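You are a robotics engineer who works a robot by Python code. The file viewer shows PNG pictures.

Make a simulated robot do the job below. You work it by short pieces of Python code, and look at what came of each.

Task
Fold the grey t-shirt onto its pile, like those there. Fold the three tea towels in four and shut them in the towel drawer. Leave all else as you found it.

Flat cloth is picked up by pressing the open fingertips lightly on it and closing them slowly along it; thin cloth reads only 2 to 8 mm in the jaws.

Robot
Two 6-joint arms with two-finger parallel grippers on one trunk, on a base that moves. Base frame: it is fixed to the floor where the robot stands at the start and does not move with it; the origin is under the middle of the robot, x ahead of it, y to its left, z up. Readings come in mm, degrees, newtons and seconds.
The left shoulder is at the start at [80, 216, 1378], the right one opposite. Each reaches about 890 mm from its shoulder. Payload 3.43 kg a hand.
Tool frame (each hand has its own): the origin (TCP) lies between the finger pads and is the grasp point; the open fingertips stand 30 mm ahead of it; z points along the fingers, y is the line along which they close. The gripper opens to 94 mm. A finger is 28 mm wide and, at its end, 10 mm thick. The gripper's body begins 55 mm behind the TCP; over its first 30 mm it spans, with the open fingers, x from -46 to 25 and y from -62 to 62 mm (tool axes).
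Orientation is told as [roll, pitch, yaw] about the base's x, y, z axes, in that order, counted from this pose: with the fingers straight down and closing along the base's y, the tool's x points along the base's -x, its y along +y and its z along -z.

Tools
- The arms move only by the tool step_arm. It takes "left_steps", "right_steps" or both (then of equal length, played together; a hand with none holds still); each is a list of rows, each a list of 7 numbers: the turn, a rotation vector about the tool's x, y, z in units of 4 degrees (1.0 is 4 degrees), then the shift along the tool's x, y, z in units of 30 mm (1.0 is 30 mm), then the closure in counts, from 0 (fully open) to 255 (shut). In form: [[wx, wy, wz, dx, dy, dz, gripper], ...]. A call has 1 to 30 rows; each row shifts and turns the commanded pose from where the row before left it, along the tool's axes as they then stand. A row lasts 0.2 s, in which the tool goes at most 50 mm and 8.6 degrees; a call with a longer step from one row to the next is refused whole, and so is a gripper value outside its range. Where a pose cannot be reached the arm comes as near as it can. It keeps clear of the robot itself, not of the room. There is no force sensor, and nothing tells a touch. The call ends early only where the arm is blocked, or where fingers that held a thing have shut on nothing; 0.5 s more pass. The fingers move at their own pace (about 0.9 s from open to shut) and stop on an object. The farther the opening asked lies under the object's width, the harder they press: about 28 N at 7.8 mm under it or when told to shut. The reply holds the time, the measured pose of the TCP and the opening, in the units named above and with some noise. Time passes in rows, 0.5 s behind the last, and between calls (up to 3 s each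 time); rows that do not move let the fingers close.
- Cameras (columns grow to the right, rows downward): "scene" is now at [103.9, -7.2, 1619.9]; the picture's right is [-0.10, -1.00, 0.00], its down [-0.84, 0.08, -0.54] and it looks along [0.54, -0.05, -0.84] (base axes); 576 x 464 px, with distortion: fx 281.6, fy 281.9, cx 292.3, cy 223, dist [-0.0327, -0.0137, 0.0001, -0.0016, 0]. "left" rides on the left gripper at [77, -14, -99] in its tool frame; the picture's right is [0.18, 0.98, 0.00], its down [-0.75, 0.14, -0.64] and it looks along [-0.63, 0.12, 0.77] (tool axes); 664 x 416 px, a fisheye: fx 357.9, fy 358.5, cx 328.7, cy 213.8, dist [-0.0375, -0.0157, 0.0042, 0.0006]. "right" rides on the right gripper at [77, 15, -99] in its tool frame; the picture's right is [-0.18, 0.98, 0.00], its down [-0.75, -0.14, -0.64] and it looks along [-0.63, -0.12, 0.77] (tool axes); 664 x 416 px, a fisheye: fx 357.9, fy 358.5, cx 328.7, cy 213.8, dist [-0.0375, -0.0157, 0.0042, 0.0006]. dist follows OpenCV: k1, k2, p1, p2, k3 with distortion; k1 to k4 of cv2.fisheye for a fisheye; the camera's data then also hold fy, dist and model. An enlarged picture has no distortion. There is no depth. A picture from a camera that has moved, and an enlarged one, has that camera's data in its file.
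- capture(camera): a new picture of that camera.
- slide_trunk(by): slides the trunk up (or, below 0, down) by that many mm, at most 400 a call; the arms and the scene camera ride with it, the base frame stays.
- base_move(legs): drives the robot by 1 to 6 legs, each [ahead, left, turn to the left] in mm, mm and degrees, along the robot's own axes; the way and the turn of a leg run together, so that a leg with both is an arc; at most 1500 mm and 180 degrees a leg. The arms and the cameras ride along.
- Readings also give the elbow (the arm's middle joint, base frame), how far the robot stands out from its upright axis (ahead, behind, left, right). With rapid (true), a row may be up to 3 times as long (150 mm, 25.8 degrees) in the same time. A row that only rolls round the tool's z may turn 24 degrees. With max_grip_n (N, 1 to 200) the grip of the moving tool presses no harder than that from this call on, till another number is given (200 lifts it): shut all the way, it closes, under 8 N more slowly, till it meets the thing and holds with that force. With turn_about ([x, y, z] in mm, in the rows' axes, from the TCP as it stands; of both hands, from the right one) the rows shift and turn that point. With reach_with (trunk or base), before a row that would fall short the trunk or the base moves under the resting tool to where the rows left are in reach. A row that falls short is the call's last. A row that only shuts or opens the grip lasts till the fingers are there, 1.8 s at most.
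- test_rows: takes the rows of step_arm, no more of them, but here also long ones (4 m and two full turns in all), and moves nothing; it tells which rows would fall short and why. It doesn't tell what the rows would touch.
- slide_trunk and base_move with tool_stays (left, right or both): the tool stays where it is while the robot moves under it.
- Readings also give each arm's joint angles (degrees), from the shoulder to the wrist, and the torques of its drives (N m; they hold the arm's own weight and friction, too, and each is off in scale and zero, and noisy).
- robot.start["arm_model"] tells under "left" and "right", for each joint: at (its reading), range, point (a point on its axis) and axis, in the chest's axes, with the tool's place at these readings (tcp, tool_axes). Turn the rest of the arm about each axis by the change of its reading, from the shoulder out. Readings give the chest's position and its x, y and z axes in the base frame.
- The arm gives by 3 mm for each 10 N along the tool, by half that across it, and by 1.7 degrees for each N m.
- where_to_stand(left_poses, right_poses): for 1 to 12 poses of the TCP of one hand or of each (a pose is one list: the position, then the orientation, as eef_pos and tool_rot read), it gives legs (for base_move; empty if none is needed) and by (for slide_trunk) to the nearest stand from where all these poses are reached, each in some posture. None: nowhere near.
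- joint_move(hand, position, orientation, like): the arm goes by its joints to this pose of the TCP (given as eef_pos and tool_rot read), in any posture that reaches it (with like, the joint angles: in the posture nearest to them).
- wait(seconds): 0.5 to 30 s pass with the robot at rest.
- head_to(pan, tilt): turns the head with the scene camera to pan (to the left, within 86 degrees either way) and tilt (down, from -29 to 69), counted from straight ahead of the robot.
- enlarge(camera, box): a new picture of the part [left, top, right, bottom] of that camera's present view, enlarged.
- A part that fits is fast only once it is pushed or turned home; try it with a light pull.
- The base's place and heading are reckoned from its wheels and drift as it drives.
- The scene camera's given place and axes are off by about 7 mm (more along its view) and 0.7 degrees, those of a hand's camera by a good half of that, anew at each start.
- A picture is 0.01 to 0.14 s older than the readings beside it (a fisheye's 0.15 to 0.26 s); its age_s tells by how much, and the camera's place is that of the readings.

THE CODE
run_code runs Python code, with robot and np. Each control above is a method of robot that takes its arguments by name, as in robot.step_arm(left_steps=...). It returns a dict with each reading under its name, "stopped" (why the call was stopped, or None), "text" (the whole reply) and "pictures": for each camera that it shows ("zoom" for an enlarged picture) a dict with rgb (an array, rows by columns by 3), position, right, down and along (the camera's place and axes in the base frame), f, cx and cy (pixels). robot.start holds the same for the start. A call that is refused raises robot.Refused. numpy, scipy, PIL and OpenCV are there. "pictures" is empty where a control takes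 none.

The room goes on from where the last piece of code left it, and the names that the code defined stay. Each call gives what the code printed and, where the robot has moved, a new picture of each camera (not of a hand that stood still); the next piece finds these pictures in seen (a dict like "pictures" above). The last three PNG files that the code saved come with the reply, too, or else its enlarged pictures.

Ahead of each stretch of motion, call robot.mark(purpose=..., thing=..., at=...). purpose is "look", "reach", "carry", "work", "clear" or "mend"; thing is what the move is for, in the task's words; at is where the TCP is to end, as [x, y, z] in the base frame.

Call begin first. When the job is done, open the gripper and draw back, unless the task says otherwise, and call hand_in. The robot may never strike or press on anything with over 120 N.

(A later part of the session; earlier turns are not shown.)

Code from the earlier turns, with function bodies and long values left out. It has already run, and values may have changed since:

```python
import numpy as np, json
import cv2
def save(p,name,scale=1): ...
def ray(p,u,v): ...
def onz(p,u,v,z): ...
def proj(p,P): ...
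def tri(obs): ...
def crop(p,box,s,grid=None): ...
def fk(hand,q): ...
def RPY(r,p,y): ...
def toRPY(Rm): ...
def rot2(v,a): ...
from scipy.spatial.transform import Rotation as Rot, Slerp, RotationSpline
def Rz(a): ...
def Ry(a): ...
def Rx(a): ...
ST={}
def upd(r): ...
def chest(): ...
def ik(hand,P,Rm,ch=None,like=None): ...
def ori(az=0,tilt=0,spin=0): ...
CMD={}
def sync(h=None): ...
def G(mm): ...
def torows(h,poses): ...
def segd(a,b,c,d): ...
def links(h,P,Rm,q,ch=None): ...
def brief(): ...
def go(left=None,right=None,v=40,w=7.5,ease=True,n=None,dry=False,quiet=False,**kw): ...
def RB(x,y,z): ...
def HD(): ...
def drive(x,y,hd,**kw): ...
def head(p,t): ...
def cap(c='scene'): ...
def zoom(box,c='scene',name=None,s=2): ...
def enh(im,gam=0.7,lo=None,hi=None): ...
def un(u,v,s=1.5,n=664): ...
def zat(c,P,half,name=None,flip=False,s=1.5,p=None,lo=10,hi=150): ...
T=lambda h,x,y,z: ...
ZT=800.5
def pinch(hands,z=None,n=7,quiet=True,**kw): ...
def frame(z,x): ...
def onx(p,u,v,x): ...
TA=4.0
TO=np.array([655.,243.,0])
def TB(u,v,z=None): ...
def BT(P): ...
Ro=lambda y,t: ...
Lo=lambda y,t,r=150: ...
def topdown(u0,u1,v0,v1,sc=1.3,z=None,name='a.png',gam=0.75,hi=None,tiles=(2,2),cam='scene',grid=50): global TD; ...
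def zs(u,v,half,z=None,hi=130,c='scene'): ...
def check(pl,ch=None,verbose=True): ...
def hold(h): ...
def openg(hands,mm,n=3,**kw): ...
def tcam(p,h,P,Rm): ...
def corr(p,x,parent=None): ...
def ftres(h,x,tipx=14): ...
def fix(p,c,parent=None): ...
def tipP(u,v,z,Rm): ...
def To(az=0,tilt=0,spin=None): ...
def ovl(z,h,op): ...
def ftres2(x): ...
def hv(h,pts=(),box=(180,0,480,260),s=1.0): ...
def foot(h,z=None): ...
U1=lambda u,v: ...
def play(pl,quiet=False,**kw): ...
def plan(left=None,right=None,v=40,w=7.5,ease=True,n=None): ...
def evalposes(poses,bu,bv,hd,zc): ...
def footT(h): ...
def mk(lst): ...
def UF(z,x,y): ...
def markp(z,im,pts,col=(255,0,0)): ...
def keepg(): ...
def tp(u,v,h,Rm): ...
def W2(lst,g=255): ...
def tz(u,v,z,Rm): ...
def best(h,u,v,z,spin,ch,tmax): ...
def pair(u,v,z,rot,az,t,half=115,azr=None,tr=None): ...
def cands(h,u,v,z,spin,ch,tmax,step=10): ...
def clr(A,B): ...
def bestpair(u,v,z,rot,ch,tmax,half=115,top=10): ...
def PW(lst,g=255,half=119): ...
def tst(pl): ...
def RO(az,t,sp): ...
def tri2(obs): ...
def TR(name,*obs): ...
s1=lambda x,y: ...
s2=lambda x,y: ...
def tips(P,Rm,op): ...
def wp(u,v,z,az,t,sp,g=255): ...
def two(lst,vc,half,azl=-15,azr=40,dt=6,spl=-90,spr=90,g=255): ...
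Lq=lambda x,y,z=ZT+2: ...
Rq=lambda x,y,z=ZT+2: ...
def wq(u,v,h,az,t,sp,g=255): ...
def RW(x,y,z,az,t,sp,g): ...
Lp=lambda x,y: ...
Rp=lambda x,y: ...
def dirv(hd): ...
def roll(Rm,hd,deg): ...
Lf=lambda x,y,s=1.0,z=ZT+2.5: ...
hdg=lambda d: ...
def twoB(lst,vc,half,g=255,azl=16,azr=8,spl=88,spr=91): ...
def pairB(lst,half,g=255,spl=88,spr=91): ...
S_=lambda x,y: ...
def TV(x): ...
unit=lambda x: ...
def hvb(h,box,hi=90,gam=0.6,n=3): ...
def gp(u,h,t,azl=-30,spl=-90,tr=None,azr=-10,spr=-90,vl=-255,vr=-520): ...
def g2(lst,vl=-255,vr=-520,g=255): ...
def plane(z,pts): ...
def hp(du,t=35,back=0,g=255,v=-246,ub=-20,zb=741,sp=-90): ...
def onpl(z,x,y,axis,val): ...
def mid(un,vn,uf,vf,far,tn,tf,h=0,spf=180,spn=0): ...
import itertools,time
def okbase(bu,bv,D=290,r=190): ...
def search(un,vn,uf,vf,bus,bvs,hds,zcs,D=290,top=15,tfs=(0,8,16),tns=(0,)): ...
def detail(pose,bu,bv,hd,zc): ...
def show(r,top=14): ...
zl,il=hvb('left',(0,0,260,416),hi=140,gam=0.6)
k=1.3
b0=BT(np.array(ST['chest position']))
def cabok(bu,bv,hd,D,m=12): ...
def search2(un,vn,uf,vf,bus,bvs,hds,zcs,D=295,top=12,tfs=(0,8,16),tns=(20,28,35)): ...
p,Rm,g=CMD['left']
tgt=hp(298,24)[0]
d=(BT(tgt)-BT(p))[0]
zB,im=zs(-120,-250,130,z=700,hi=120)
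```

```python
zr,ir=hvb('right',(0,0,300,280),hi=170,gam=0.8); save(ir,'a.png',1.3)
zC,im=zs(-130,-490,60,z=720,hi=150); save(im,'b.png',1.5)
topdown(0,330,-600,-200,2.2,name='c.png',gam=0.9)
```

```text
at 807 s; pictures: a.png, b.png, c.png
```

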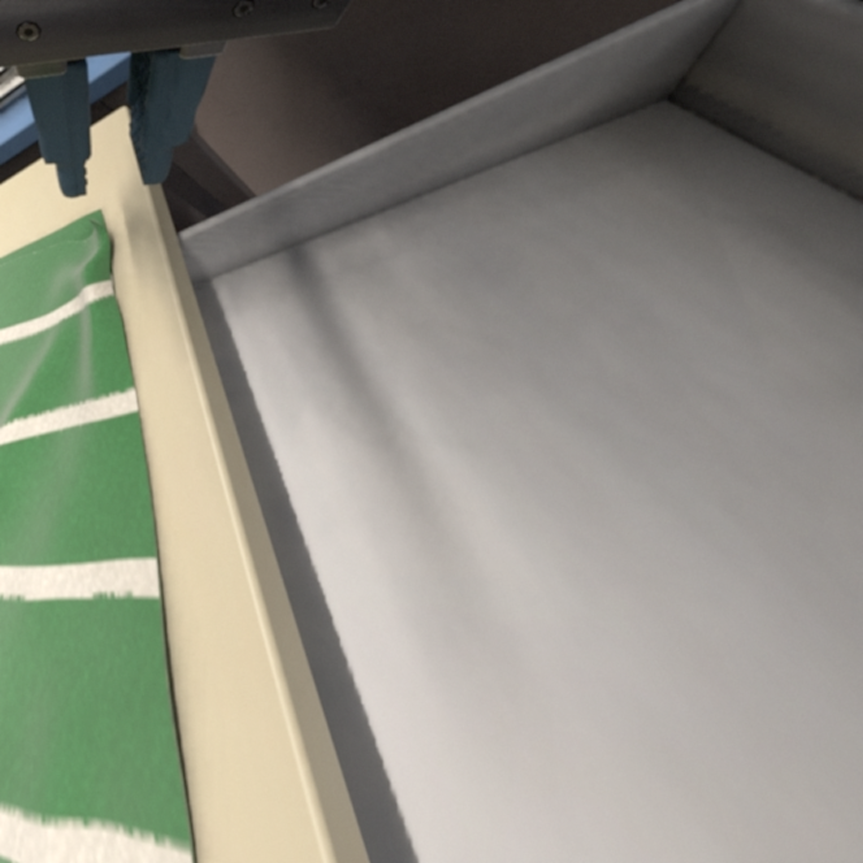

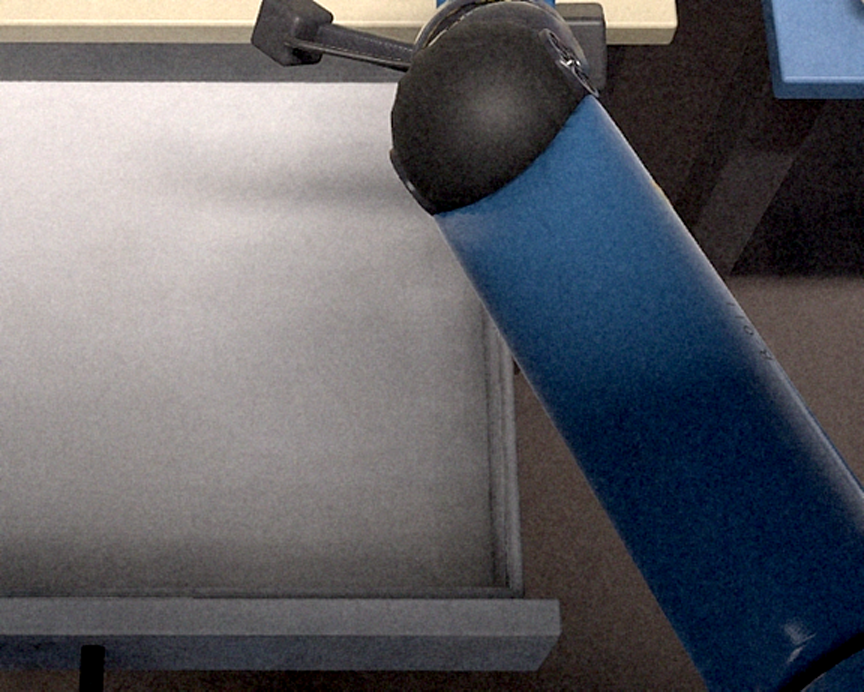

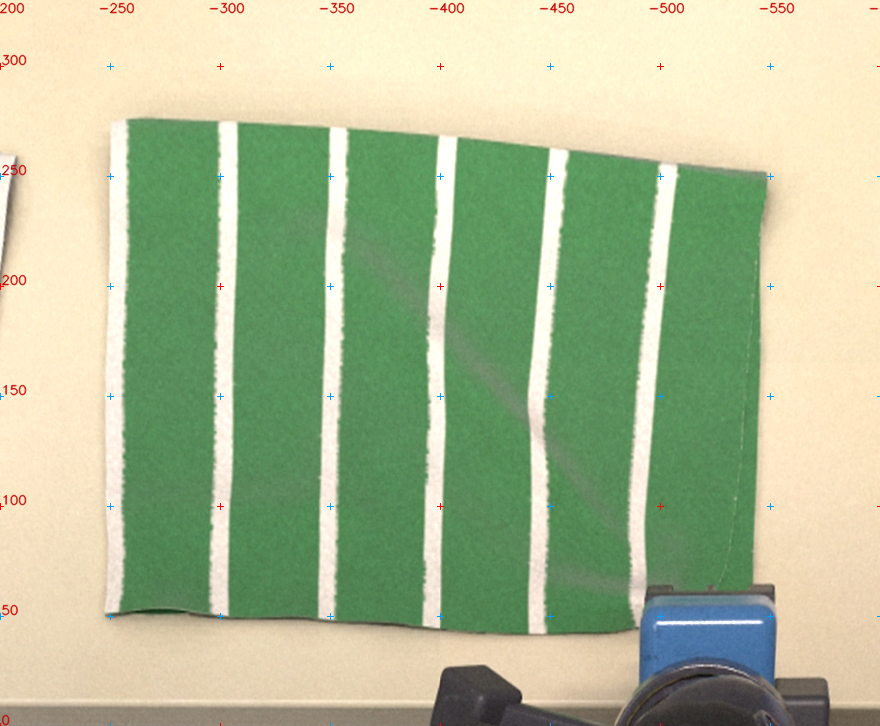

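```python
k=1.3
for vv in(-518,-522,-526):
    print(vv,[onpl(zr,*UF(zr,x/k,y/k),1,vv).round().tolist() for x,y in[(668,100),(400,205),(213,279),(185,240),(500,100)]])
print([onpl(zr,*UF(zr,x/k,y/k),0,-252).round().tolist() for x,y in[(668,100),(860,198)]])
print('scene wall',[onpl(zC,x/1.5,y/1.5,2,zz).round().tolist() for x,y,zz in[(493,585,670),(484,330,670),(509,586,757),(522,590,757)]])
# shadow edge on the floor seen from both
n1,d1=plane(zr,[UF(zr,216/k,290/k),UF(zr,415/k,860/k)]); n2_,d2_=plane(zC,[(10/1.5,82/1.5),(380/1.5,83/1.5)])
for v in(-500,-430): print(BT(np.linalg.solve(np.array([n1,n2_,TV([0,1,0])]),[d1,d2_,TV([0,1,0])@TB(0,v,0)])).round(1))
```

```text
-518 [[-229.0, -518.0, 695.0], [-104.0, -518.0, 695.0], [27.0, -518.0, 693.0], [8.0, -518.0, 774.0], [-151.0, -518.0, 774.0]]
-522 [[-237.0, -522.0, 682.0], [-106.0, -522.0, 682.0], [31.0, -522.0, 680.0], [12.0, -522.0, 765.0], [-155.0, -522.0, 764.0]]
-526 [[-244.0, -526.0, 669.0], [-107.0, -526.0, 669.0], [36.0, -526.0, 667.0], [15.0, -526.0, 755.0], [-159.0, -526.0, 755.0]]
[[-252.0, -530.0, 656.0], [-252.0, -465.0, 659.0]]
scene wall [[-235.0, -518.0, 670.0], [-108.0, -518.0, 670.0], [-251.0, -518.0, 757.0], [-252.0, -524.0, 757.0]]
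[  42.5 -500.   648.8]
[  41.7 -430.   651.1]
at 807 s; pictures: none, as the robot has not moved
```

```python
ZF=668
def PP(u,v,z,rot,tl,far,s,tn,tf,g=255):
    """pair pose: centre of the two contact points, rot heading near->far, tl tilt of the cloth plane (fingers toward +u)"""
    Rn=To(0,tn,0); Rf=To(0,tf,0); c=TB(0,0,ZT)
    Pn=tipP(-s/2,0,ZT,Rn)-c; Pf=tipP(s/2,0,ZT,Rf)-c
    M=Rot.from_rotvec(-TV([0,1,0])*np.radians(tl)).as_matrix()@Rz(rot); C=TB(u,v,z)
    N=(C+M@Pn,M@Rn,g); F=(C+M@Pf,M@Rf,g)
    return dict(left=F,right=N) if far=='left' else dict(left=N,right=F)
def PS(lst,far,s,tn,tf,g=255):
    q=[PP(*a,far,s,tn,tf,g) for a in lst]; return dict(left=[x['left'] for x in q],right=[x['right'] for x in q])
fl=lambda d:(d['left'][0],d['left'][1],d['right'][0],d['right'][1])
d=PP(-80,-372,ZF+50,-90,20,'right',186,30,0)
for h in d: print(h,BT(d[h][0]).round(),np.round(Rz(-TA)@d[h][1],2).T.tolist())
res=[]
for bu,bv,hd in itertools.product([-505,-515,-525],range(-680,-440,30),[25,30,35,40,45,50]):
    if not cabok(bu,bv,hd,298): continue
    for zc,tn,tf in itertools.product([1250,1290,1330],[25,30,35],[0,6]):
        m,c=evalposes([fl(PP(155,-399,ZT+h,-2,0,'right',186,tn,tf)) for h in(0,40)],bu,bv,hd,zc)
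        if m<8 or c<30: continue
        z2=zc+160
        m2,c2=evalposes([fl(PP(*a,'right',186,tn,tf)) for a in[(100,-395,ZT+160,-15,0),(0,-385,ZT+160,-50,5),(-30,-372,ZT+100,-85,12),(-15,-372,ZF+135,-90,15),(-150,-372,ZF+8,-90,20)]],bu,bv,hd,z2)
        res.append((round(float(min(m,m2,c/3,c2/3,14)-0.1*tf-0.05*tn),1),float(m),c,float(m2),c2,bu,bv,hd,zc,tn,tf))
res.sort(reverse=True)
for r in res[:15]: print(r)
```

```text
left [ -91. -276.  749.] [[0.17, 0.87, -0.47], [0.94, 0.0, 0.34], [0.3, -0.5, -0.81]]
right [ -90. -465.  746.] [[-0.0, 1.0, -0.0], [0.94, 0.0, 0.34], [0.34, -0.0, -0.94]]
(-0.5, 14.1, 30, 1.9, 73, -505, -500, 30, 1290, 35, 6)
(-0.7, 8.2, 34, 1.4, 64, -505, -530, 30, 1290, 30, 6)
(-1.0, 8.4, 31, 1.4, 67, -515, -500, 25, 1250, 35, 6)
(-1.2, 9.0, 33, 0.9, 64, -525, -560, 35, 1250, 30, 6)
(-1.3, 8.8, 38, 0.8, 64, -505, -560, 30, 1250, 30, 6)
(-1.6, 11.1, 36, 0.8, 70, -515, -530, 30, 1250, 35, 6)
(-1.6, 8.8, 48, 0.8, 74, -505, -560, 30, 1250, 35, 6)
(-1.8, 13.2, 31, 0.3, 64, -515, -560, 35, 1250, 30, 6)
(-1.8, 10.4, 33, 0.1, 54, -505, -590, 35, 1250, 25, 6)
(-2.0, 10.4, 43, 0.1, 64, -505, -590, 35, 1250, 30, 6)
(-2.1, 13.2, 40, 0.3, 73, -515, -560, 35, 1250, 35, 6)
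(-2.2, 15.4, 34, 0.1, 68, -505, -530, 30, 1250, 35, 6)
(-2.2, 10.4, 53, 0.1, 74, -505, -590, 35, 1250, 35, 6)
(-2.5, 16.7, 31, -0.4, 64, -505, -560, 35, 1250, 30, 6)
(-2.6, 9.1, 39, -1.4, 68, -505, -590, 40, 1250, 25, 0)
at 807 s; pictures: none, as the robot has not moved
```

```python
way=[(155,-399,ZT+80,-2,0),(100,-395,ZT+160,-15,0),(0,-385,ZT+160,-50,5),(-30,-372,ZT+100,-85,12),(-15,-372,ZF+135,-90,15),(-150,-372,ZF+8,-90,20)]
for st in[(-515,-560,35),(-505,-590,40)]:
  for z2 in(1330,1400,1450,1505):
    out=[]
    for a in way:
        d=PP(*a,'right',186,32,4); ch=(TB(st[0],st[1],z2),Rz(TA+st[2]))
        out.append((round(float(ik('left',*d['left'][:2],ch)[1])),round(float(ik('right',*d['right'][:2],ch)[1])),evalposes([fl(d)],*st,z2)[1]))
    print(st,z2,out)
detail(fl(PP(*way[3],'right',186,32,4)),-515,-560,35,1420)
```

```text
(-515, -560, 35) 1330 [(41, 10, 50), (22, 1, 48), (12, -13, 73), (11, -4, 73), (27, 16, 73), (37, 10, 73)]
(-515, -560, 35) 1400 [(36, -3, 73), (33, 12, 70), (22, -2, 73), (20, 8, 73), (9, 28, 73), (12, 5, 73)]
(-515, -560, 35) 1450 [(23, -14, 73), (41, 20, 73), (29, 7, 73), (28, 17, 73), (-6, 36, 73), (-8, 1, 73)]
(-515, -560, 35) 1505 [(6, -28, 73), (51, 17, 73), (38, 16, 73), (15, 27, 73), (-24, 33, 73), (-31, -8, 73)]
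(-505, -590, 40) 1330 [(41, 16, 52), (23, 0, 51), (11, -14, 73), (11, -5, 73), (20, 15, 73), (32, 5, 73)]
(-505, -590, 40) 1400 [(33, 3, 73), (33, 10, 72), (21, -3, 73), (21, 7, 73), (1, 27, 73), (5, 0, 73)]
(-505, -590, 40) 1450 [(20, -9, 73), (41, 18, 73), (28, 6, 73), (23, 16, 73), (-14, 32, 73), (-15, -4, 73)]
(-505, -590, 40) 1505 [(4, -23, 73), (46, 22, 73), (37, 15, 73), (7, 26, 73), (-32, 29, 73), (-38, -4, 73)]
L [ -16.   26.    0.   68.   35.  -92. -106.] 23.2
R [  -9.    0.    0.  109.  -12. -103.  126.] 11.6
L [-392. -273. 1111.] [ -90. -167. 1099.] 48
L [ -90. -167. 1099.] [ -64. -239. 1006.] 48
L [-100. -250.  985.] [ -22. -243. 1002.] 36
L [ -56. -249.  972.] [ -41. -286.  914.] 20
L [ -66. -161.  980.] [ -67. -186.  996.] 28
R [-297. -663. 1058.] [ -72. -448. 1131.] 48
R [ -72. -448. 1131.] [ -46. -467. 1015.] 48
R [ -82. -471.  992.] [  -4. -464. 1009.] 36
R [ -39. -459.  980.] [ -24. -464.  912.] 20
R [ -56. -386. 1028.] [ -54. -416. 1030.] 28
[[177 177 226 249 154]
 [148 131 146 155  73]
 [160 137 150 158  79]
 [188 139 145 138  97]
 [219 205 219 227 146]]
at 807 s; pictures: none, as the robot has not moved
```

```python
for st in[(-515,-560,38,1270),(-510,-570,40,1270),(-510,-560,42,1280),(-510,-580,42,1270)]:
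    print(st,cabok(*st[:3],298),[evalposes([fl(PP(155,-399,ZT+h,-2,0,'right',186,31,3))],*st) for h in(0,30,55)])
def relto(d,bu,bv,hd,zc):
    """poses meant for the stand (bu,bv,hd,zc), expressed for the robot as it stands now"""
    c1=TB(bu,bv,zc); R1=Rz(TA+hd); c0=np.array(ST['chest position']); R0=np.array(ST['chest axes']).T
    M=R0@R1.T
    return {h:(c0+M@(p-c1),M@Rm,g) for h,(p,Rm,g) in d.items()}
stG=(-512,-570,41,1275)
hov=relto(PP(155,-399,ZT+50,-2,0,'right',186,31,3,G(42)),*stG)
for h in hov: print(h,BT(hov[h][0]).round())
p,Rm,g=CMD['left']
L=[(p-Rm[:,2]*45,Rm,G(30)),wp(-290,-270,ZT+60,-5,22,-80,G(36)),wp(-130,-400,ZT+210,-25,28,-55,G(42)),hov['left']]
pr,Rr,gr=CMD['right']
R=[(pr+[0,0,15],Rr,gr),wp(40,-580,ZT+130,-15,28,-75,G(30)),wp(110,-700,ZT+230,-30,15,-55,G(42)),hov['right']]
go(left=L,right=R,v=40,dry=True)
```

```text
(-515, -560, 38, 1270) True [(np.float64(9.9), 50), (np.float64(14.9), 41), (np.float64(16.9), 35)]
(-510, -570, 40, 1270) True [(np.float64(13.0), 49), (np.float64(18.1), 41), (np.float64(15.3), 36)]
(-510, -560, 42, 1280) True [(np.float64(16.3), 43), (np.float64(18.7), 35), (np.float64(14.6), 30)]
(-510, -580, 42, 1270) True [(np.float64(14.0), 50), (np.float64(18.9), 42), (np.float64(14.8), 37)]
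left [  23. -676. 1114.]
right [ 161. -804. 1111.]
left rows 51 margin 20.2 at 22 [-31 -25   0 127  -4 -76 -31] jump 8
right rows 51 margin 15.4 at 42 [  12   41    0   65   -2 -100   35] jump 5
arm-arm clearance 36 at 50
left arm-table 380 at 0 hand body-table 347 at 45
right arm-table 237 at 0 hand body-table 190 at 4
at 807 s; pictures: none, as the robot has not moved
```

```python
stG=(-510,-572,41,1272)
hv0=PP(155,-399,ZT+55,-2,0,'right',186,31,3,G(42))
p,Rm,g=CMD['left']
L=[(p-Rm[:,2]*40,Rm,G(30)),wp(-290,-262,ZT+30,-2,24,-75,G(36)),wp(-110,-350,ZT+85,-2,28,-32,G(42)),hv0['left']]
pr,Rr,gr=CMD['right']
R=[wp(10,-530,ZT+70,-10,34,-80,G(26)),wp(60,-560,ZT+75,-5,28,-50,G(34)),wp(120,-570,ZT+75,0,22,-22,G(42)),wp(150,-560,ZT+70,5,18,-4,G(42))]
go(left=L,right=R,v=40,dry=True)
pose=(L[-1][0],L[-1][1],R[-1][0],R[-1][1])
print([evalposes([pose],-522,-433,0,z) for z in(1505,1400,1330,1272)])
print([evalposes([pose],-522+12*s,-433-139*s,41*s,1272) for s in(0,.25,.5,.75,1)], [cabok(-522+12*s,-433-139*s,41*s,298) for s in(0,.1,.25,.5,.75,1)])
pl=plan(left=L,right=R,v=40); tst(pl)
```

```text
left rows 38 margin 24.9 at 7 [-42 -41   0 103 -22 -46 -25] jump 7
right rows 38 margin 7.9 at 37 [ -9  35   0  37  -2 -54  14] jump 7
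arm-arm clearance 63 at 37
left arm-table 213 at 37 hand body-table 122 at 37
right arm-table 231 at 11 hand body-table 128 at 15
[(np.float64(8.0), 63), (np.float64(37.5), 63), (np.float64(25.5), 63), (np.float64(16.6), 63)]
[(np.float64(16.6), 63), (np.float64(12.6), 63), (np.float64(9.5), 63), (np.float64(7.2), 63), (np.float64(5.4), 63)] [True, True, True, True, True, True]
every row is in reach
at 807 s; pictures: scene
```

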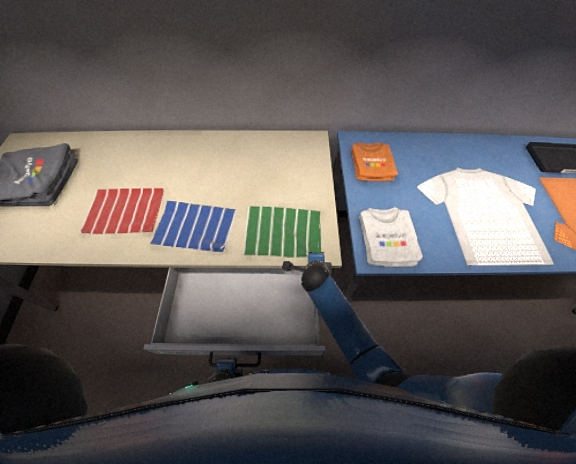

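```python
R[-1]=wp(160,-556,ZT+64,10,26,-4,G(42)); R[-2]=wp(120,-570,ZT+72,2,26,-22,G(42))
pose=(L[-1][0],L[-1][1],R[-1][0],R[-1][1])
print([evalposes([pose],-522,-433,0,z) for z in(1505,1272)],evalposes([pose],*stG))
robot.mark(purpose='clear',thing='towel drawer',at=list(L[0][0].round()))
openg(['left'],30,n=1); print(ST['left_opening'])
robot.mark(purpose='reach',thing='green tea towel',at=list(L[-1][0].round()))
go(left=L,right=R,v=42,w=8)
upd(robot.slide_trunk(by=stG[3]-ST['chest position'][2],tool_stays='both')); sync(); print(ST['stopped'])
B=TB(stG[0],stG[1],0); drive(B[0],B[1],TA+stG[2],tool_stays='both'); sync()
print(BT(np.array(ST['chest position'])).round())
for h in('left','right'): print(h,BT(T(h,0,0,30)).round(1))
```

```text
[(np.float64(10.0), 61), (np.float64(23.8), 61)] (np.float64(15.6), 61)
29.7
left rows 36 margin 25.0 at 6 [-44 -41   0 102 -23 -46 -23] jump 8
right rows 36 margin 9.7 at 35 [ -9  31   0  40   1 -45  12] jump 7
arm-arm clearance 61 at 35
left arm-table 213 at 35 hand body-table 122 at 35
right arm-table 220 at 35 hand body-table 123 at 35
left [741.6, -147.9, 888.4] [0.1, -30.9, 1.9] open 41.7 err [ 0.5 -0.3 -0. ] tq [0.81, 13.88, -0.07, 8.19, -0.25, 0.43, 0.11]
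right [840.7, -303.9, 891.4] [6.8, -25.0, -1.6] open 40.3 err [ 0.1 -0.2 -0.1] tq [1.31, 13.59, -0.4, 4.53, 0.03, 0.32, -0.02]
t 815.6 base [169.9, -225.8, 4.1] chest z 1505.8 stopped None
None
left [741.5, -143.6, 888.1] [0.1, -30.9, 2.2] open 41.7 err [0. 0. 0.] tq [0.89, 18.96, 0.18, 8.93, 0.03, 0.43, 0.11]
right [841.8, -299.4, 891.0] [6.9, -25.2, -1.2] open 40.3 err [0. 0. 0.] tq [0.6, 9.43, -0.61, 4.27, -0.11, 0.38, 0.01]
t 825.8 base [184.1, -365.9, 45.4] chest z 1272.6 stopped None
[-514. -570. 1273.]
left [  74.7 -392.1  862.4]
right [ 161.5 -551.7  864.1]
at 826 s; pictures: scene, right, left
```

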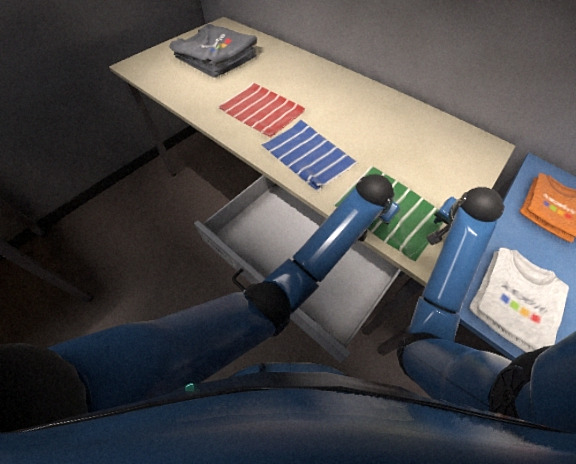

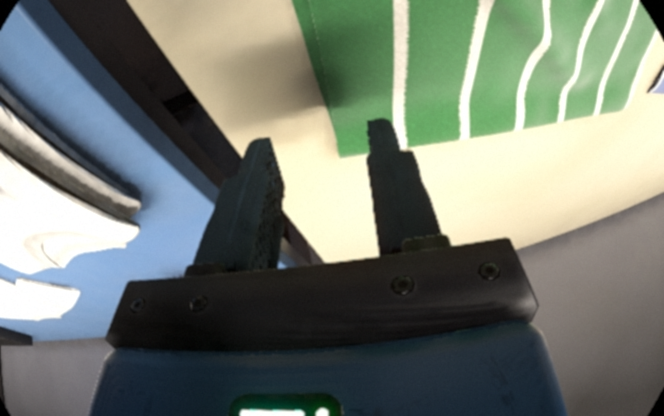

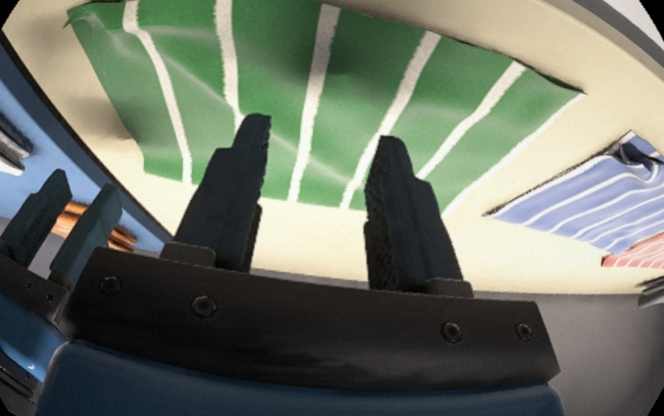

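```python
def tdh(h,u0,u1,v0,v1,sc=2.0,z=None,grid=50,gam=0.9):
    z=ZT+3 if z is None else z
    H=int((u1-u0)*sc); W=int((v1-v0)*sc)
    U,V=np.meshgrid(u1-np.arange(H)/sc,v1-np.arange(W)/sc,indexing='ij')
    P=TO+np.stack([U,V,0*U],-1)@Rz(TA).T; P[...,2]=z
    p=cap(h); uv=proj(p,P.reshape(-1,3)).reshape(H,W,2).astype(np.float32)
    im=cv2.remap(p['rgb'],uv[...,0],uv[...,1],cv2.INTER_CUBIC)
    im=enh(im,gam,0,230).copy()
    for u in range(int(np.ceil(u0/grid)*grid),int(u1)+1,grid):
        y=int((u1-u)*sc); cv2.putText(im,str(u),(1,y-2),0,0.42,(255,0,0),1,cv2.LINE_AA)
        for v in range(int(np.ceil(v0/grid)*grid),int(v1)+1,grid):
            cv2.drawMarker(im,(int((v1-v)*sc),y),(255,0,0),cv2.MARKER_CROSS,6,1)
    for v in range(int(np.ceil(v0/grid)*grid),int(v1)+1,grid): cv2.putText(im,str(v),(int((v1-v)*sc)-12,12),0,0.42,(255,0,0),1,cv2.LINE_AA)
    return im
save(np.hstack([tdh('left',-20,320,-570,-220),tdh('right',-20,320,-570,-220)]),'a.png')
```

```text
at 826 s; pictures: a.png
```

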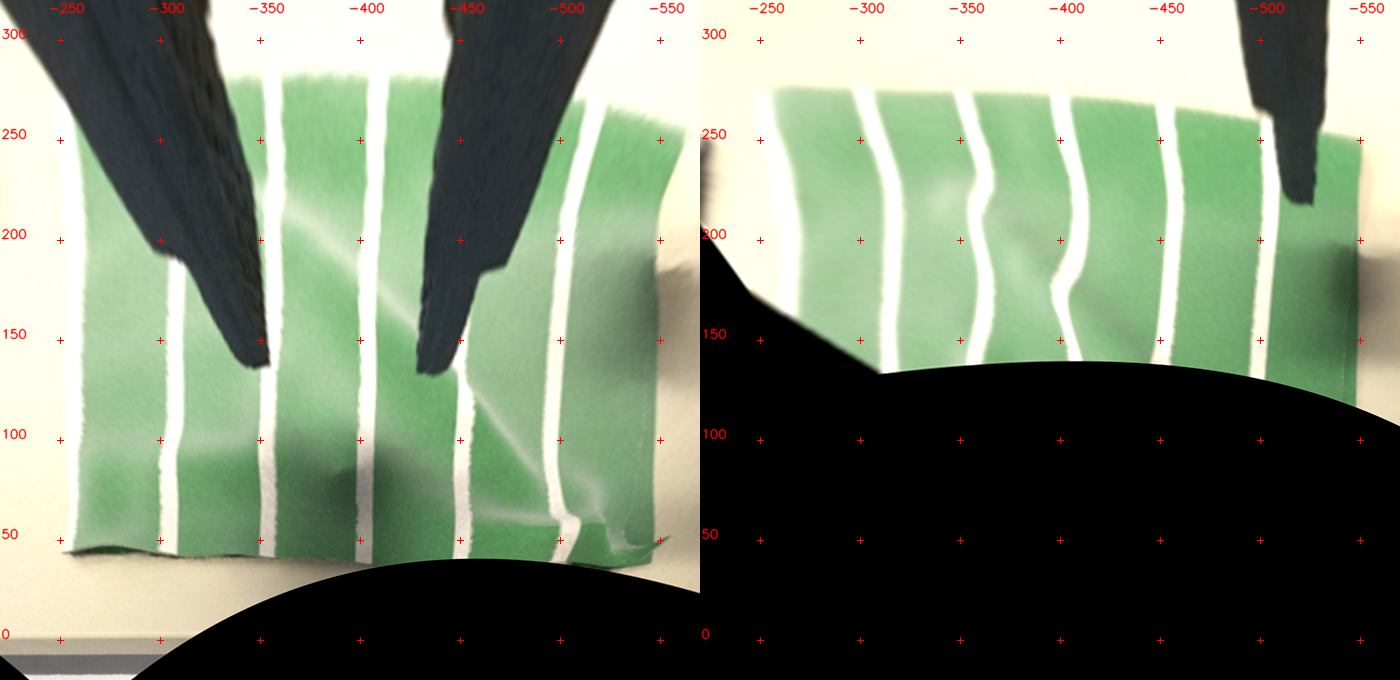

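```python
gA=dict(far='right',s=186,tn=31,tf=3)
a=PP(147,-400.5,ZT+30,-1,0,g=G(42),**gA); b=PP(147,-400.5,ZT+8,-1,0,g=G(42),**gA)
R=[wp(222,-470,ZT+52,5,13,-2,G(42)),a['right'],b['right']]
L=[PP(147,-400.5,ZT+45,-1,0,g=G(42),**gA)['left'],a['left'],b['left']]
robot.mark(purpose='reach',thing='green tea towel',at=list(R[-1][0].round()))
go(left=L,right=R,v=26,w=6)
zl,il=hv('left',box=(150,0,510,300)); zr,ir=hv('right',box=(150,0,510,300)); save(np.hstack([il,ir]),'b.png')
```

```text
left rows 16 margin 37.0 at 2 [-45  34   0  75  -1 -78   2] jump 2
right rows 16 margin 12.7 at 6 [  19   28    0   89   -4 -102   23] jump 7
arm-arm clearance 34 at 12
left arm-table 169 at 15 hand body-table 75 at 15
right arm-table 147 at 3 hand body-table 92 at 15
left [733.7, -151.8, 841.8] [0.1, -30.9, 2.8] open 41.7 err [ 0.4 -0.5  0.4] tq [0.62, 18.41, 0.11, 9.02, 0.03, 0.34, 0.08]
right [920.8, -141.5, 838.0] [-0.1, -3.2, 3.0] open 40.3 err [-0.1 -0.  -0.5] tq [1.31, 16.29, -0.32, 4.62, -0.05, 0.11, 0.05]
t 829.4 base [184.1, -365.9, 45.4] chest z 1272.6 stopped None
at 829 s; pictures: scene, right, left, b.png
```

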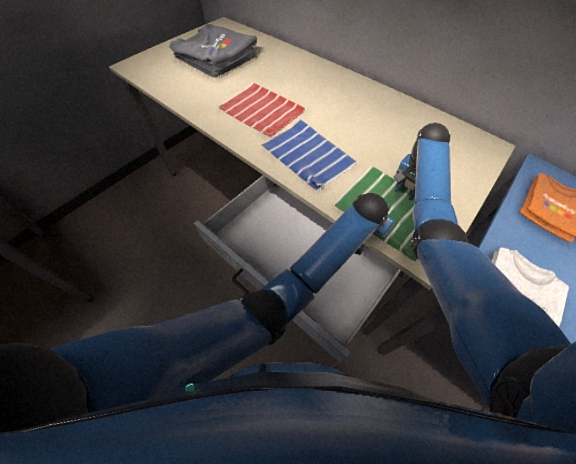

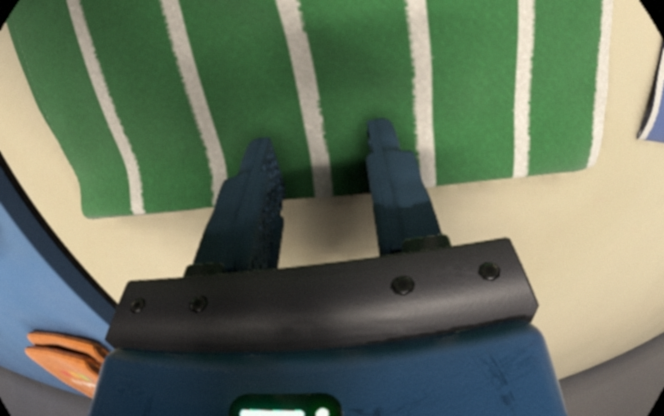

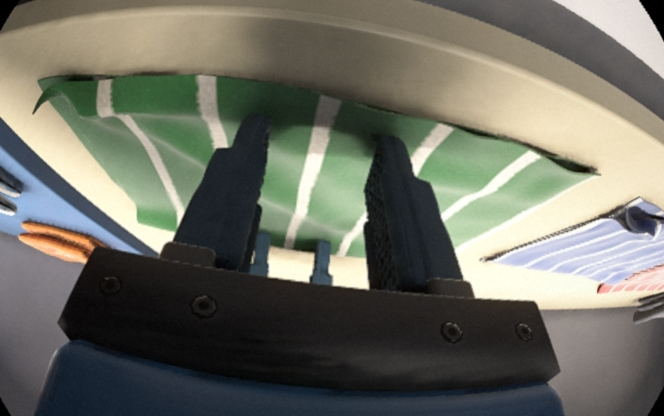

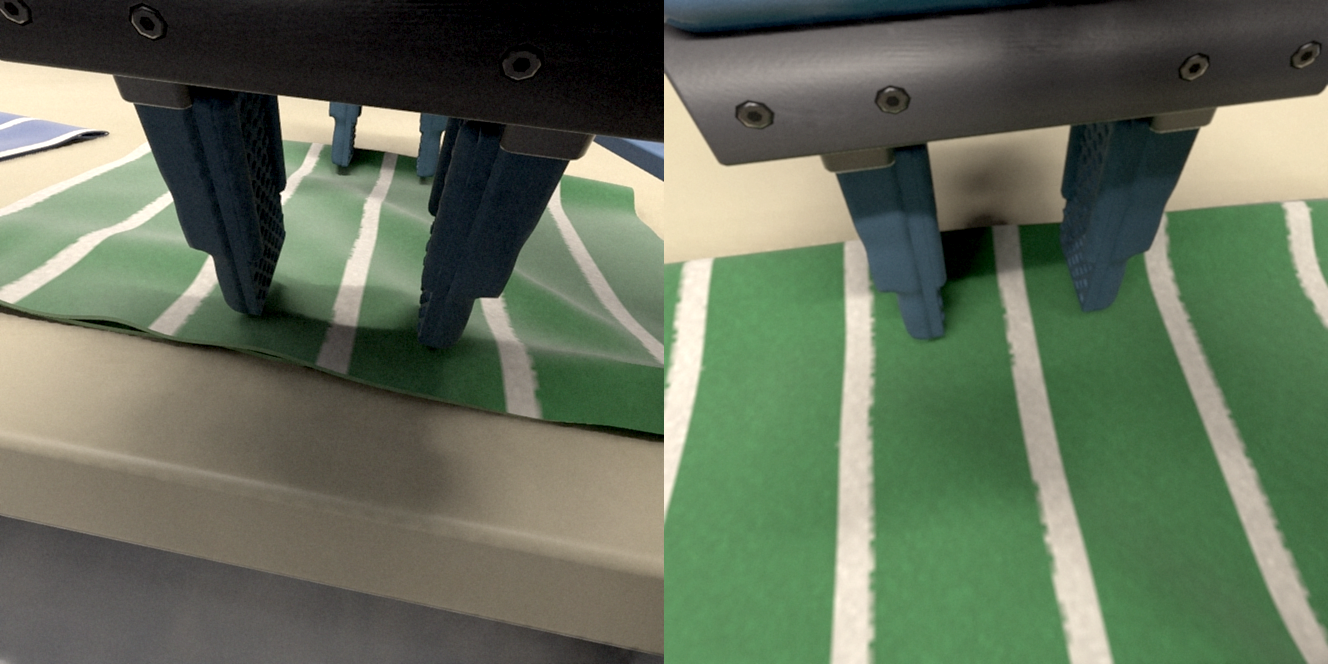

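```python
c=PP(147,-400.5,ZT-0.5,-1,0,g=G(42),**gA); c['left']=(c['left'][0]-[0,0,1.0],)+c['left'][1:]
robot.mark(purpose='work',thing='green tea towel',at=list(c['left'][0].round()))
go(left=[c['left']],right=[c['right']],n=3)
r=pinch(['left','right'],n=8); print(r['stopped']); brief()
zl,il=hv('left',box=(200,0,460,240)); zr,ir=hv('right',box=(200,0,460,240)); save(np.hstack([il,ir]),'b.png')
```

```text
left rows 3 margin 40.2 at 2 [-46  32   0  69  -2 -70   4] jump 1
right rows 3 margin 15.9 at 2 [ 14  46   0  48  -1 -91  28] jump 1
arm-arm clearance 42 at 0
left arm-table 159 at 2 hand body-table 66 at 2
right arm-table 179 at 2 hand body-table 83 at 2
left [733.5, -151.7, 835.4] [0.1, -31.2, 2.8] open 41.7 err [ 0.2 -0.4  3.5] tq [0.55, 14.87, 0.19, 6.86, -0.03, -0.15, 0.08]
right [920.7, -141.6, 832.7] [0.0, -3.4, 3.0] open 40.3 err [-0.2 -0.1  2.7] tq [1.1, 13.89, -0.64, 3.41, 0.02, -0.09, -0.02]
t 830.4 base [184.1, -365.9, 45.4] chest z 1272.8 stopped None
pinch [('left', 4.8, [733.0, -151.3, 835.4]), ('right', 6.7, [921.3, -141.0, 832.7])]
None
left [733.0, -151.3, 835.4] [0.1, -31.3, 2.8] open 4.8 err [-0.3  0.   3.5] tq [0.12, 15.33, 0.2, 6.74, 0.28, -0.15, 0.08]
right [921.3, -141.0, 832.7] [0.0, -2.8, 3.0] open 6.7 err [0.4 0.5 2.7] tq [0.91, 14.49, -0.56, 3.42, -0.01, 0.12, 0.06]
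t 840.7 base [184.1, -365.9, 45.4] chest z 1272.6 stopped None
at 841 s; pictures: scene, right, left, b.png
```

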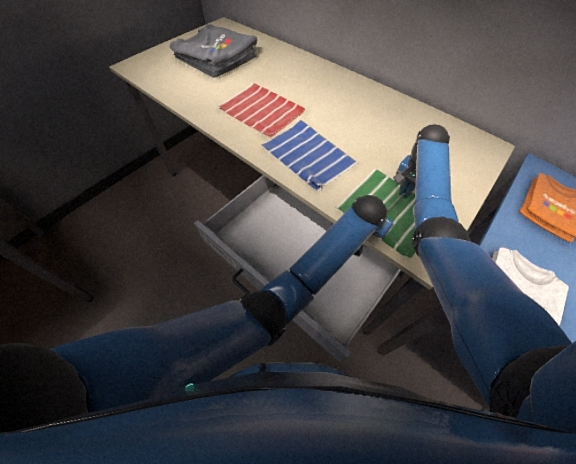

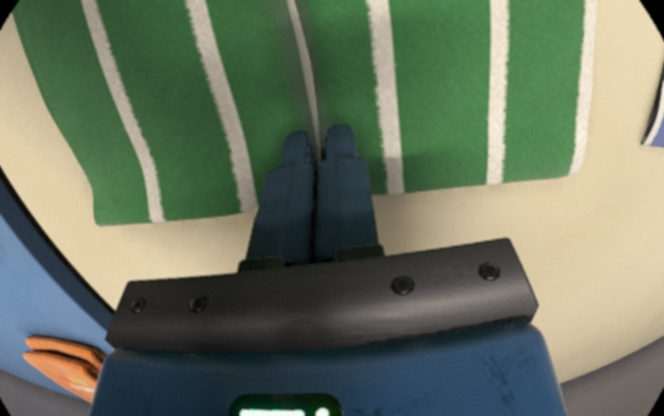

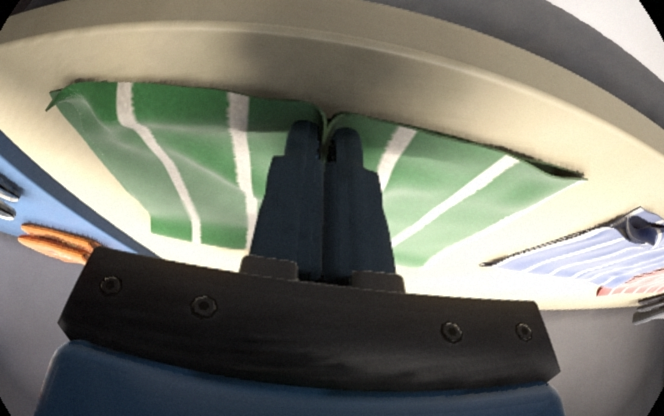

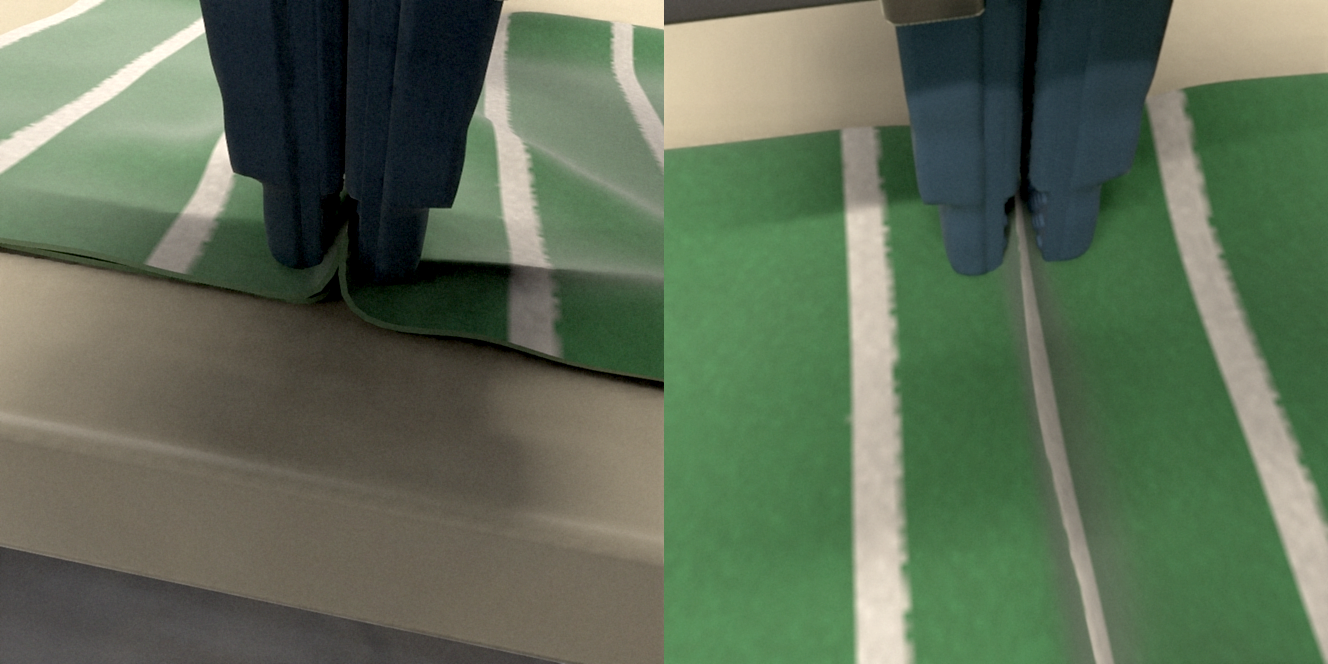

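```python
c=PP(147,-400.5,ZT+35,-1,0,**gA)
robot.mark(purpose='work',thing='green tea towel',at=list((c['left'][0]+[0,0,140]).round()))
go(left=[c['left']],right=[c['right']],v=12)
assert ST['left_opening']>3 and ST['right_opening']>3
upd(robot.slide_trunk(by=140)); sync(); brief()
zl,il=hv('left',box=(130,0,546,300)); zr,ir=hv('right',box=(130,0,546,300)); save(np.hstack([il,ir]),'b.png')
zB,im=zs(147,-400,70,z=ZT+110,hi=170); save(im,'a.png',1.5)
```

```text
left rows 5 margin 39.4 at 4 [-45  33   0  73  -2 -76   3] jump 2
right rows 5 margin 16.0 at 0 [ 14  47   0  48  -1 -92  28] jump 2
arm-arm clearance 35 at 4
left arm-table 164 at 0 hand body-table 70 at 0
right arm-table 183 at 0 hand body-table 87 at 0
left [733.8, -151.1, 869.0] [0.0, -31.0, 2.8] open 3.4 err [0.5 0.2 0.6] tq [0.83, 18.63, -0.06, 8.66, 0.0, 0.5, 0.08]
right [921.5, -141.3, 864.9] [-0.1, -2.8, 3.0] open 5.9 err [ 0.6  0.2 -0.6] tq [1.01, 17.22, -0.23, 4.07, -0.11, 0.11, 0.01]
t 842.3 base [184.1, -365.9, 45.4] chest z 1272.6 stopped None
left [733.4, -151.8, 1007.2] [0.0, -31.0, 2.8] open 3.4 err [0. 0. 0.] tq [0.72, 19.42, 0.09, 9.18, 0.02, 0.37, 0.07]
right [921.2, -141.7, 1004.2] [-0.1, -2.8, 3.0] open 5.9 err [0. 0. 0.] tq [0.92, 17.51, -0.53, 4.97, -0.06, 0.04, 0.04]
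t 844.6 base [184.1, -365.9, 45.4] chest z 1412.5 stopped None
at 847 s; pictures: scene, right, left, b.png, a.png
```

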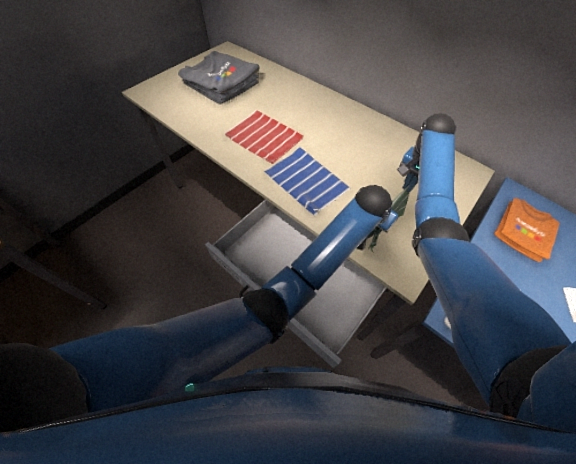

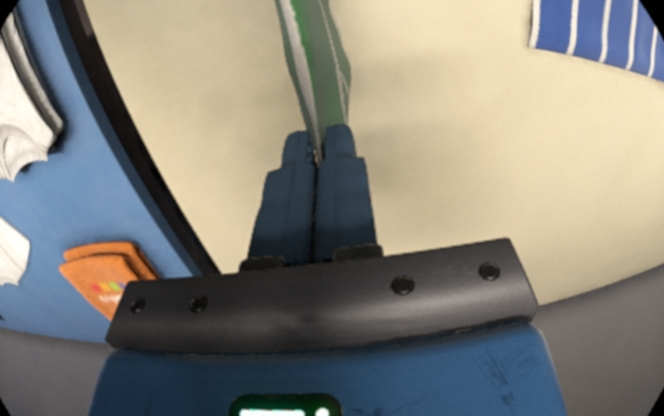

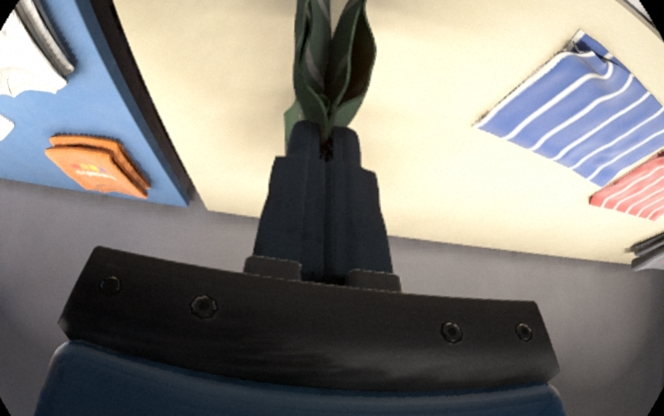

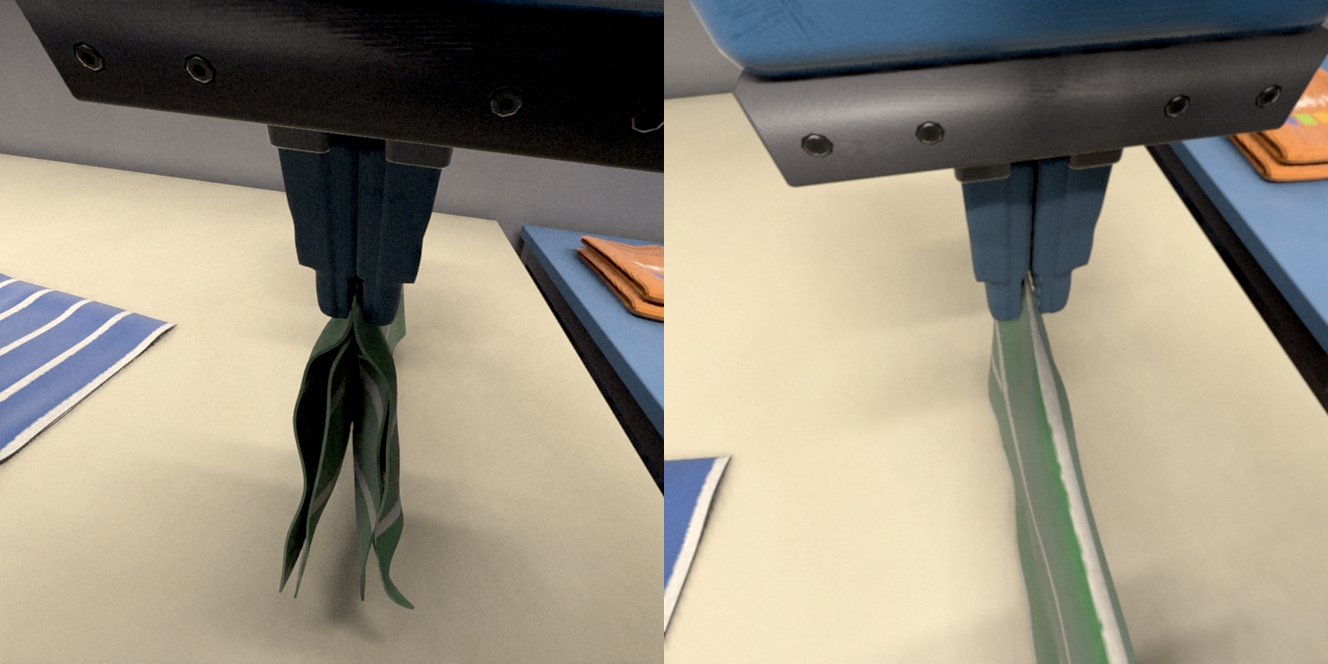

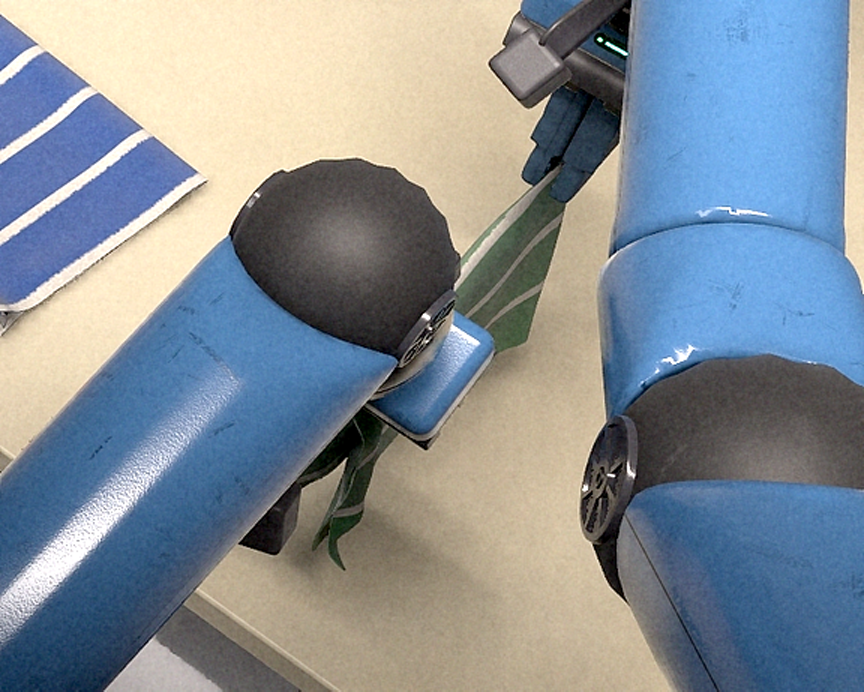

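```python
stL=(-535,-400,0,1412)
pre=PP(-45,-372,ZT+150,-90,20,**gA); rp=relto(pre,*stL)
for h in rp: print(h,BT(rp[h][0]).round())
cen=(BT(rp['left'][0])+BT(rp['right'][0]))/2
w1=PP(90,-370,ZT+172,-12,6,**gA); w2=PP(-20,-300,ZT+165,-30,14,**gA)
# rigid interpolation keeps the spacing
def PI(a,b,n):
    return [tuple(x+(y-x)*i/n for x,y in zip(a,b)) for i in range(1,n+1)]
def rigid(d0,d1,n,shrink=0):
    Rr=Rot.from_matrix(d1['left'][1]@d0['left'][1].T).as_rotvec(); c0=(d0['left'][0]+d0['right'][0])/2; c1=(d1['left'][0]+d1['right'][0])/2
    out={'left':[],'right':[]}
    for i in range(1,n+1):
        s=i/n; M=Rot.from_rotvec(Rr*s).as_matrix(); M1=Rot.from_rotvec(Rr).as_matrix()
        for h in out:
            r0=d0[h][0]-c0; r1=M1.T@(d1[h][0]-c1); Rh=Rot.from_rotvec(Rot.from_matrix(M1.T@d1[h][1]@d0[h][1].T).as_rotvec()*s).as_matrix()
            out[h].append((c0+(c1-c0)*s+M@(r0+(r1-r0)*s),M@Rh@d0[h][1],d1[h][2]))
    return out
pl=rigid({h:CMD[h] for h in('left','right')},rp,6)
go(**pl,v=30,w=5,dry=True)
for a in[(-45,-372,ZT+150,-90,20),(-30,-372,ZF+140,-90,16),(-160,-372,ZF+8,-90,20)]: print(evalposes([fl(PP(*a,**gA))],*stL))
def arc(b0,b1,n=8):
    th=np.radians(b1[2]-b0[2]); d=Rz(-b0[2])@np.array([b1[0]-b0[0],b1[1]-b0[1],0.]); out=[]
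    Vm=lambda t:np.array([[np.sin(t),-(1-np.cos(t))],[1-np.cos(t),np.sin(t)]])/t if abs(t)>1e-6 else np.eye(2)
    leg=np.linalg.solve(Vm(th),d[:2])
    for i in range(n+1):
        s=i/n; q=Vm(th*s)@leg*s; q=Rz(b0[2])@np.array([q[0],q[1],0]); out.append((b0[0]+q[0],b0[1]+q[1],b0[2]+np.degrees(th)*s))
    return out
print([(round(a),round(b),round(c),cabok(a,b,c,308)) for a,b,c in arc((-514,-570,41.4),stL)])
```

```text
left [-235. -162.  982.]
right [-111. -303.  979.]
left rows 15 margin 20.2 at 14 [  2   0   0 115  32 -95 -90] jump 7
right rows 15 margin 9.3 at 6 [   2   22    0   94    0 -106   62] jump 8
arm-arm clearance 41 at 0
left arm-table 331 at 0 hand body-table 272 at 1
right arm-table 283 at 6 hand body-table 234 at 7
(np.float64(14.1), 73)
(np.float64(35.7), 73)
(np.float64(35.9), 73)
[(-514, -570, 41, True), (-523, -550, 36, True), (-531, -530, 31, True), (-536, -508, 26, True), (-540, -487, 21, True), (-542, -465, 16, True), (-541, -443, 10, True), (-539, -421, 5, True), (-535, -400, 0, True)]
at 847 s; pictures: none, as the robot has not moved
```

```python
robot.mark(purpose='carry',thing='green tea towel',at=list(pre['left'][0].round()))
go(**pl,v=30,w=5)
B=TB(stL[0],stL[1],0); drive(B[0],B[1],TA); sync()
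print(BT(np.array(ST['chest position'])).round())
for h in('left','right'): print(h,BT(T(h,0,0,30)).round(1))
zl,il=hv('left',box=(60,0,600,400)); zr,ir=hv('right',box=(60,0,600,400)); save(np.hstack([il,ir]),'b.png')
zB,im=zs(-120,-280,140,z=720,hi=150); save(im,'a.png',1.8)
```

```text
left rows 15 margin 20.2 at 14 [  2   0   0 115  32 -95 -90] jump 7
right rows 15 margin 9.3 at 6 [   2   22    0   94    0 -106   62] jump 8
arm-arm clearance 41 at 0
left arm-table 331 at 0 hand body-table 272 at 1
right arm-table 283 at 6 hand body-table 234 at 7
left [430.7, 64.2, 983.0] [22.8, -28.9, -56.0] open 3.1 err [-1.  -0.9  1.3] tq [0.49, 9.11, 0.24, 8.15, 0.58, 0.3, 0.08]
right [565.6, -66.4, 978.4] [20.0, -2.8, -45.6] open 5.6 err [-0.   0.2 -0.5] tq [1.33, 7.88, -0.56, 4.8, -0.18, 0.28, -0.06]
t 850.0 base [184.1, -365.9, 45.4] chest z 1412.5 stopped None
left [617.8, -37.7, 983.3] [22.8, -28.9, -97.6] open 3.1 err [0. 0. 0.] tq [0.71, 8.17, 0.04, 8.71, 0.56, 0.26, 0.05]
right [631.6, -224.4, 979.0] [20.2, -2.8, -87.6] open 5.3 err [0. 0. 0.] tq [0.46, 8.4, -0.48, 4.36, -0.25, 0.36, 0.13]
t 852.7 base [147.2, -194.4, 3.5] chest z 1412.5 stopped None
[-536. -398. 1412.]
left [ -48.  -292.9  959.1]
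right [ -45.6 -466.3  950.9]
at 854 s; pictures: scene, right, left, b.png, a.png
```

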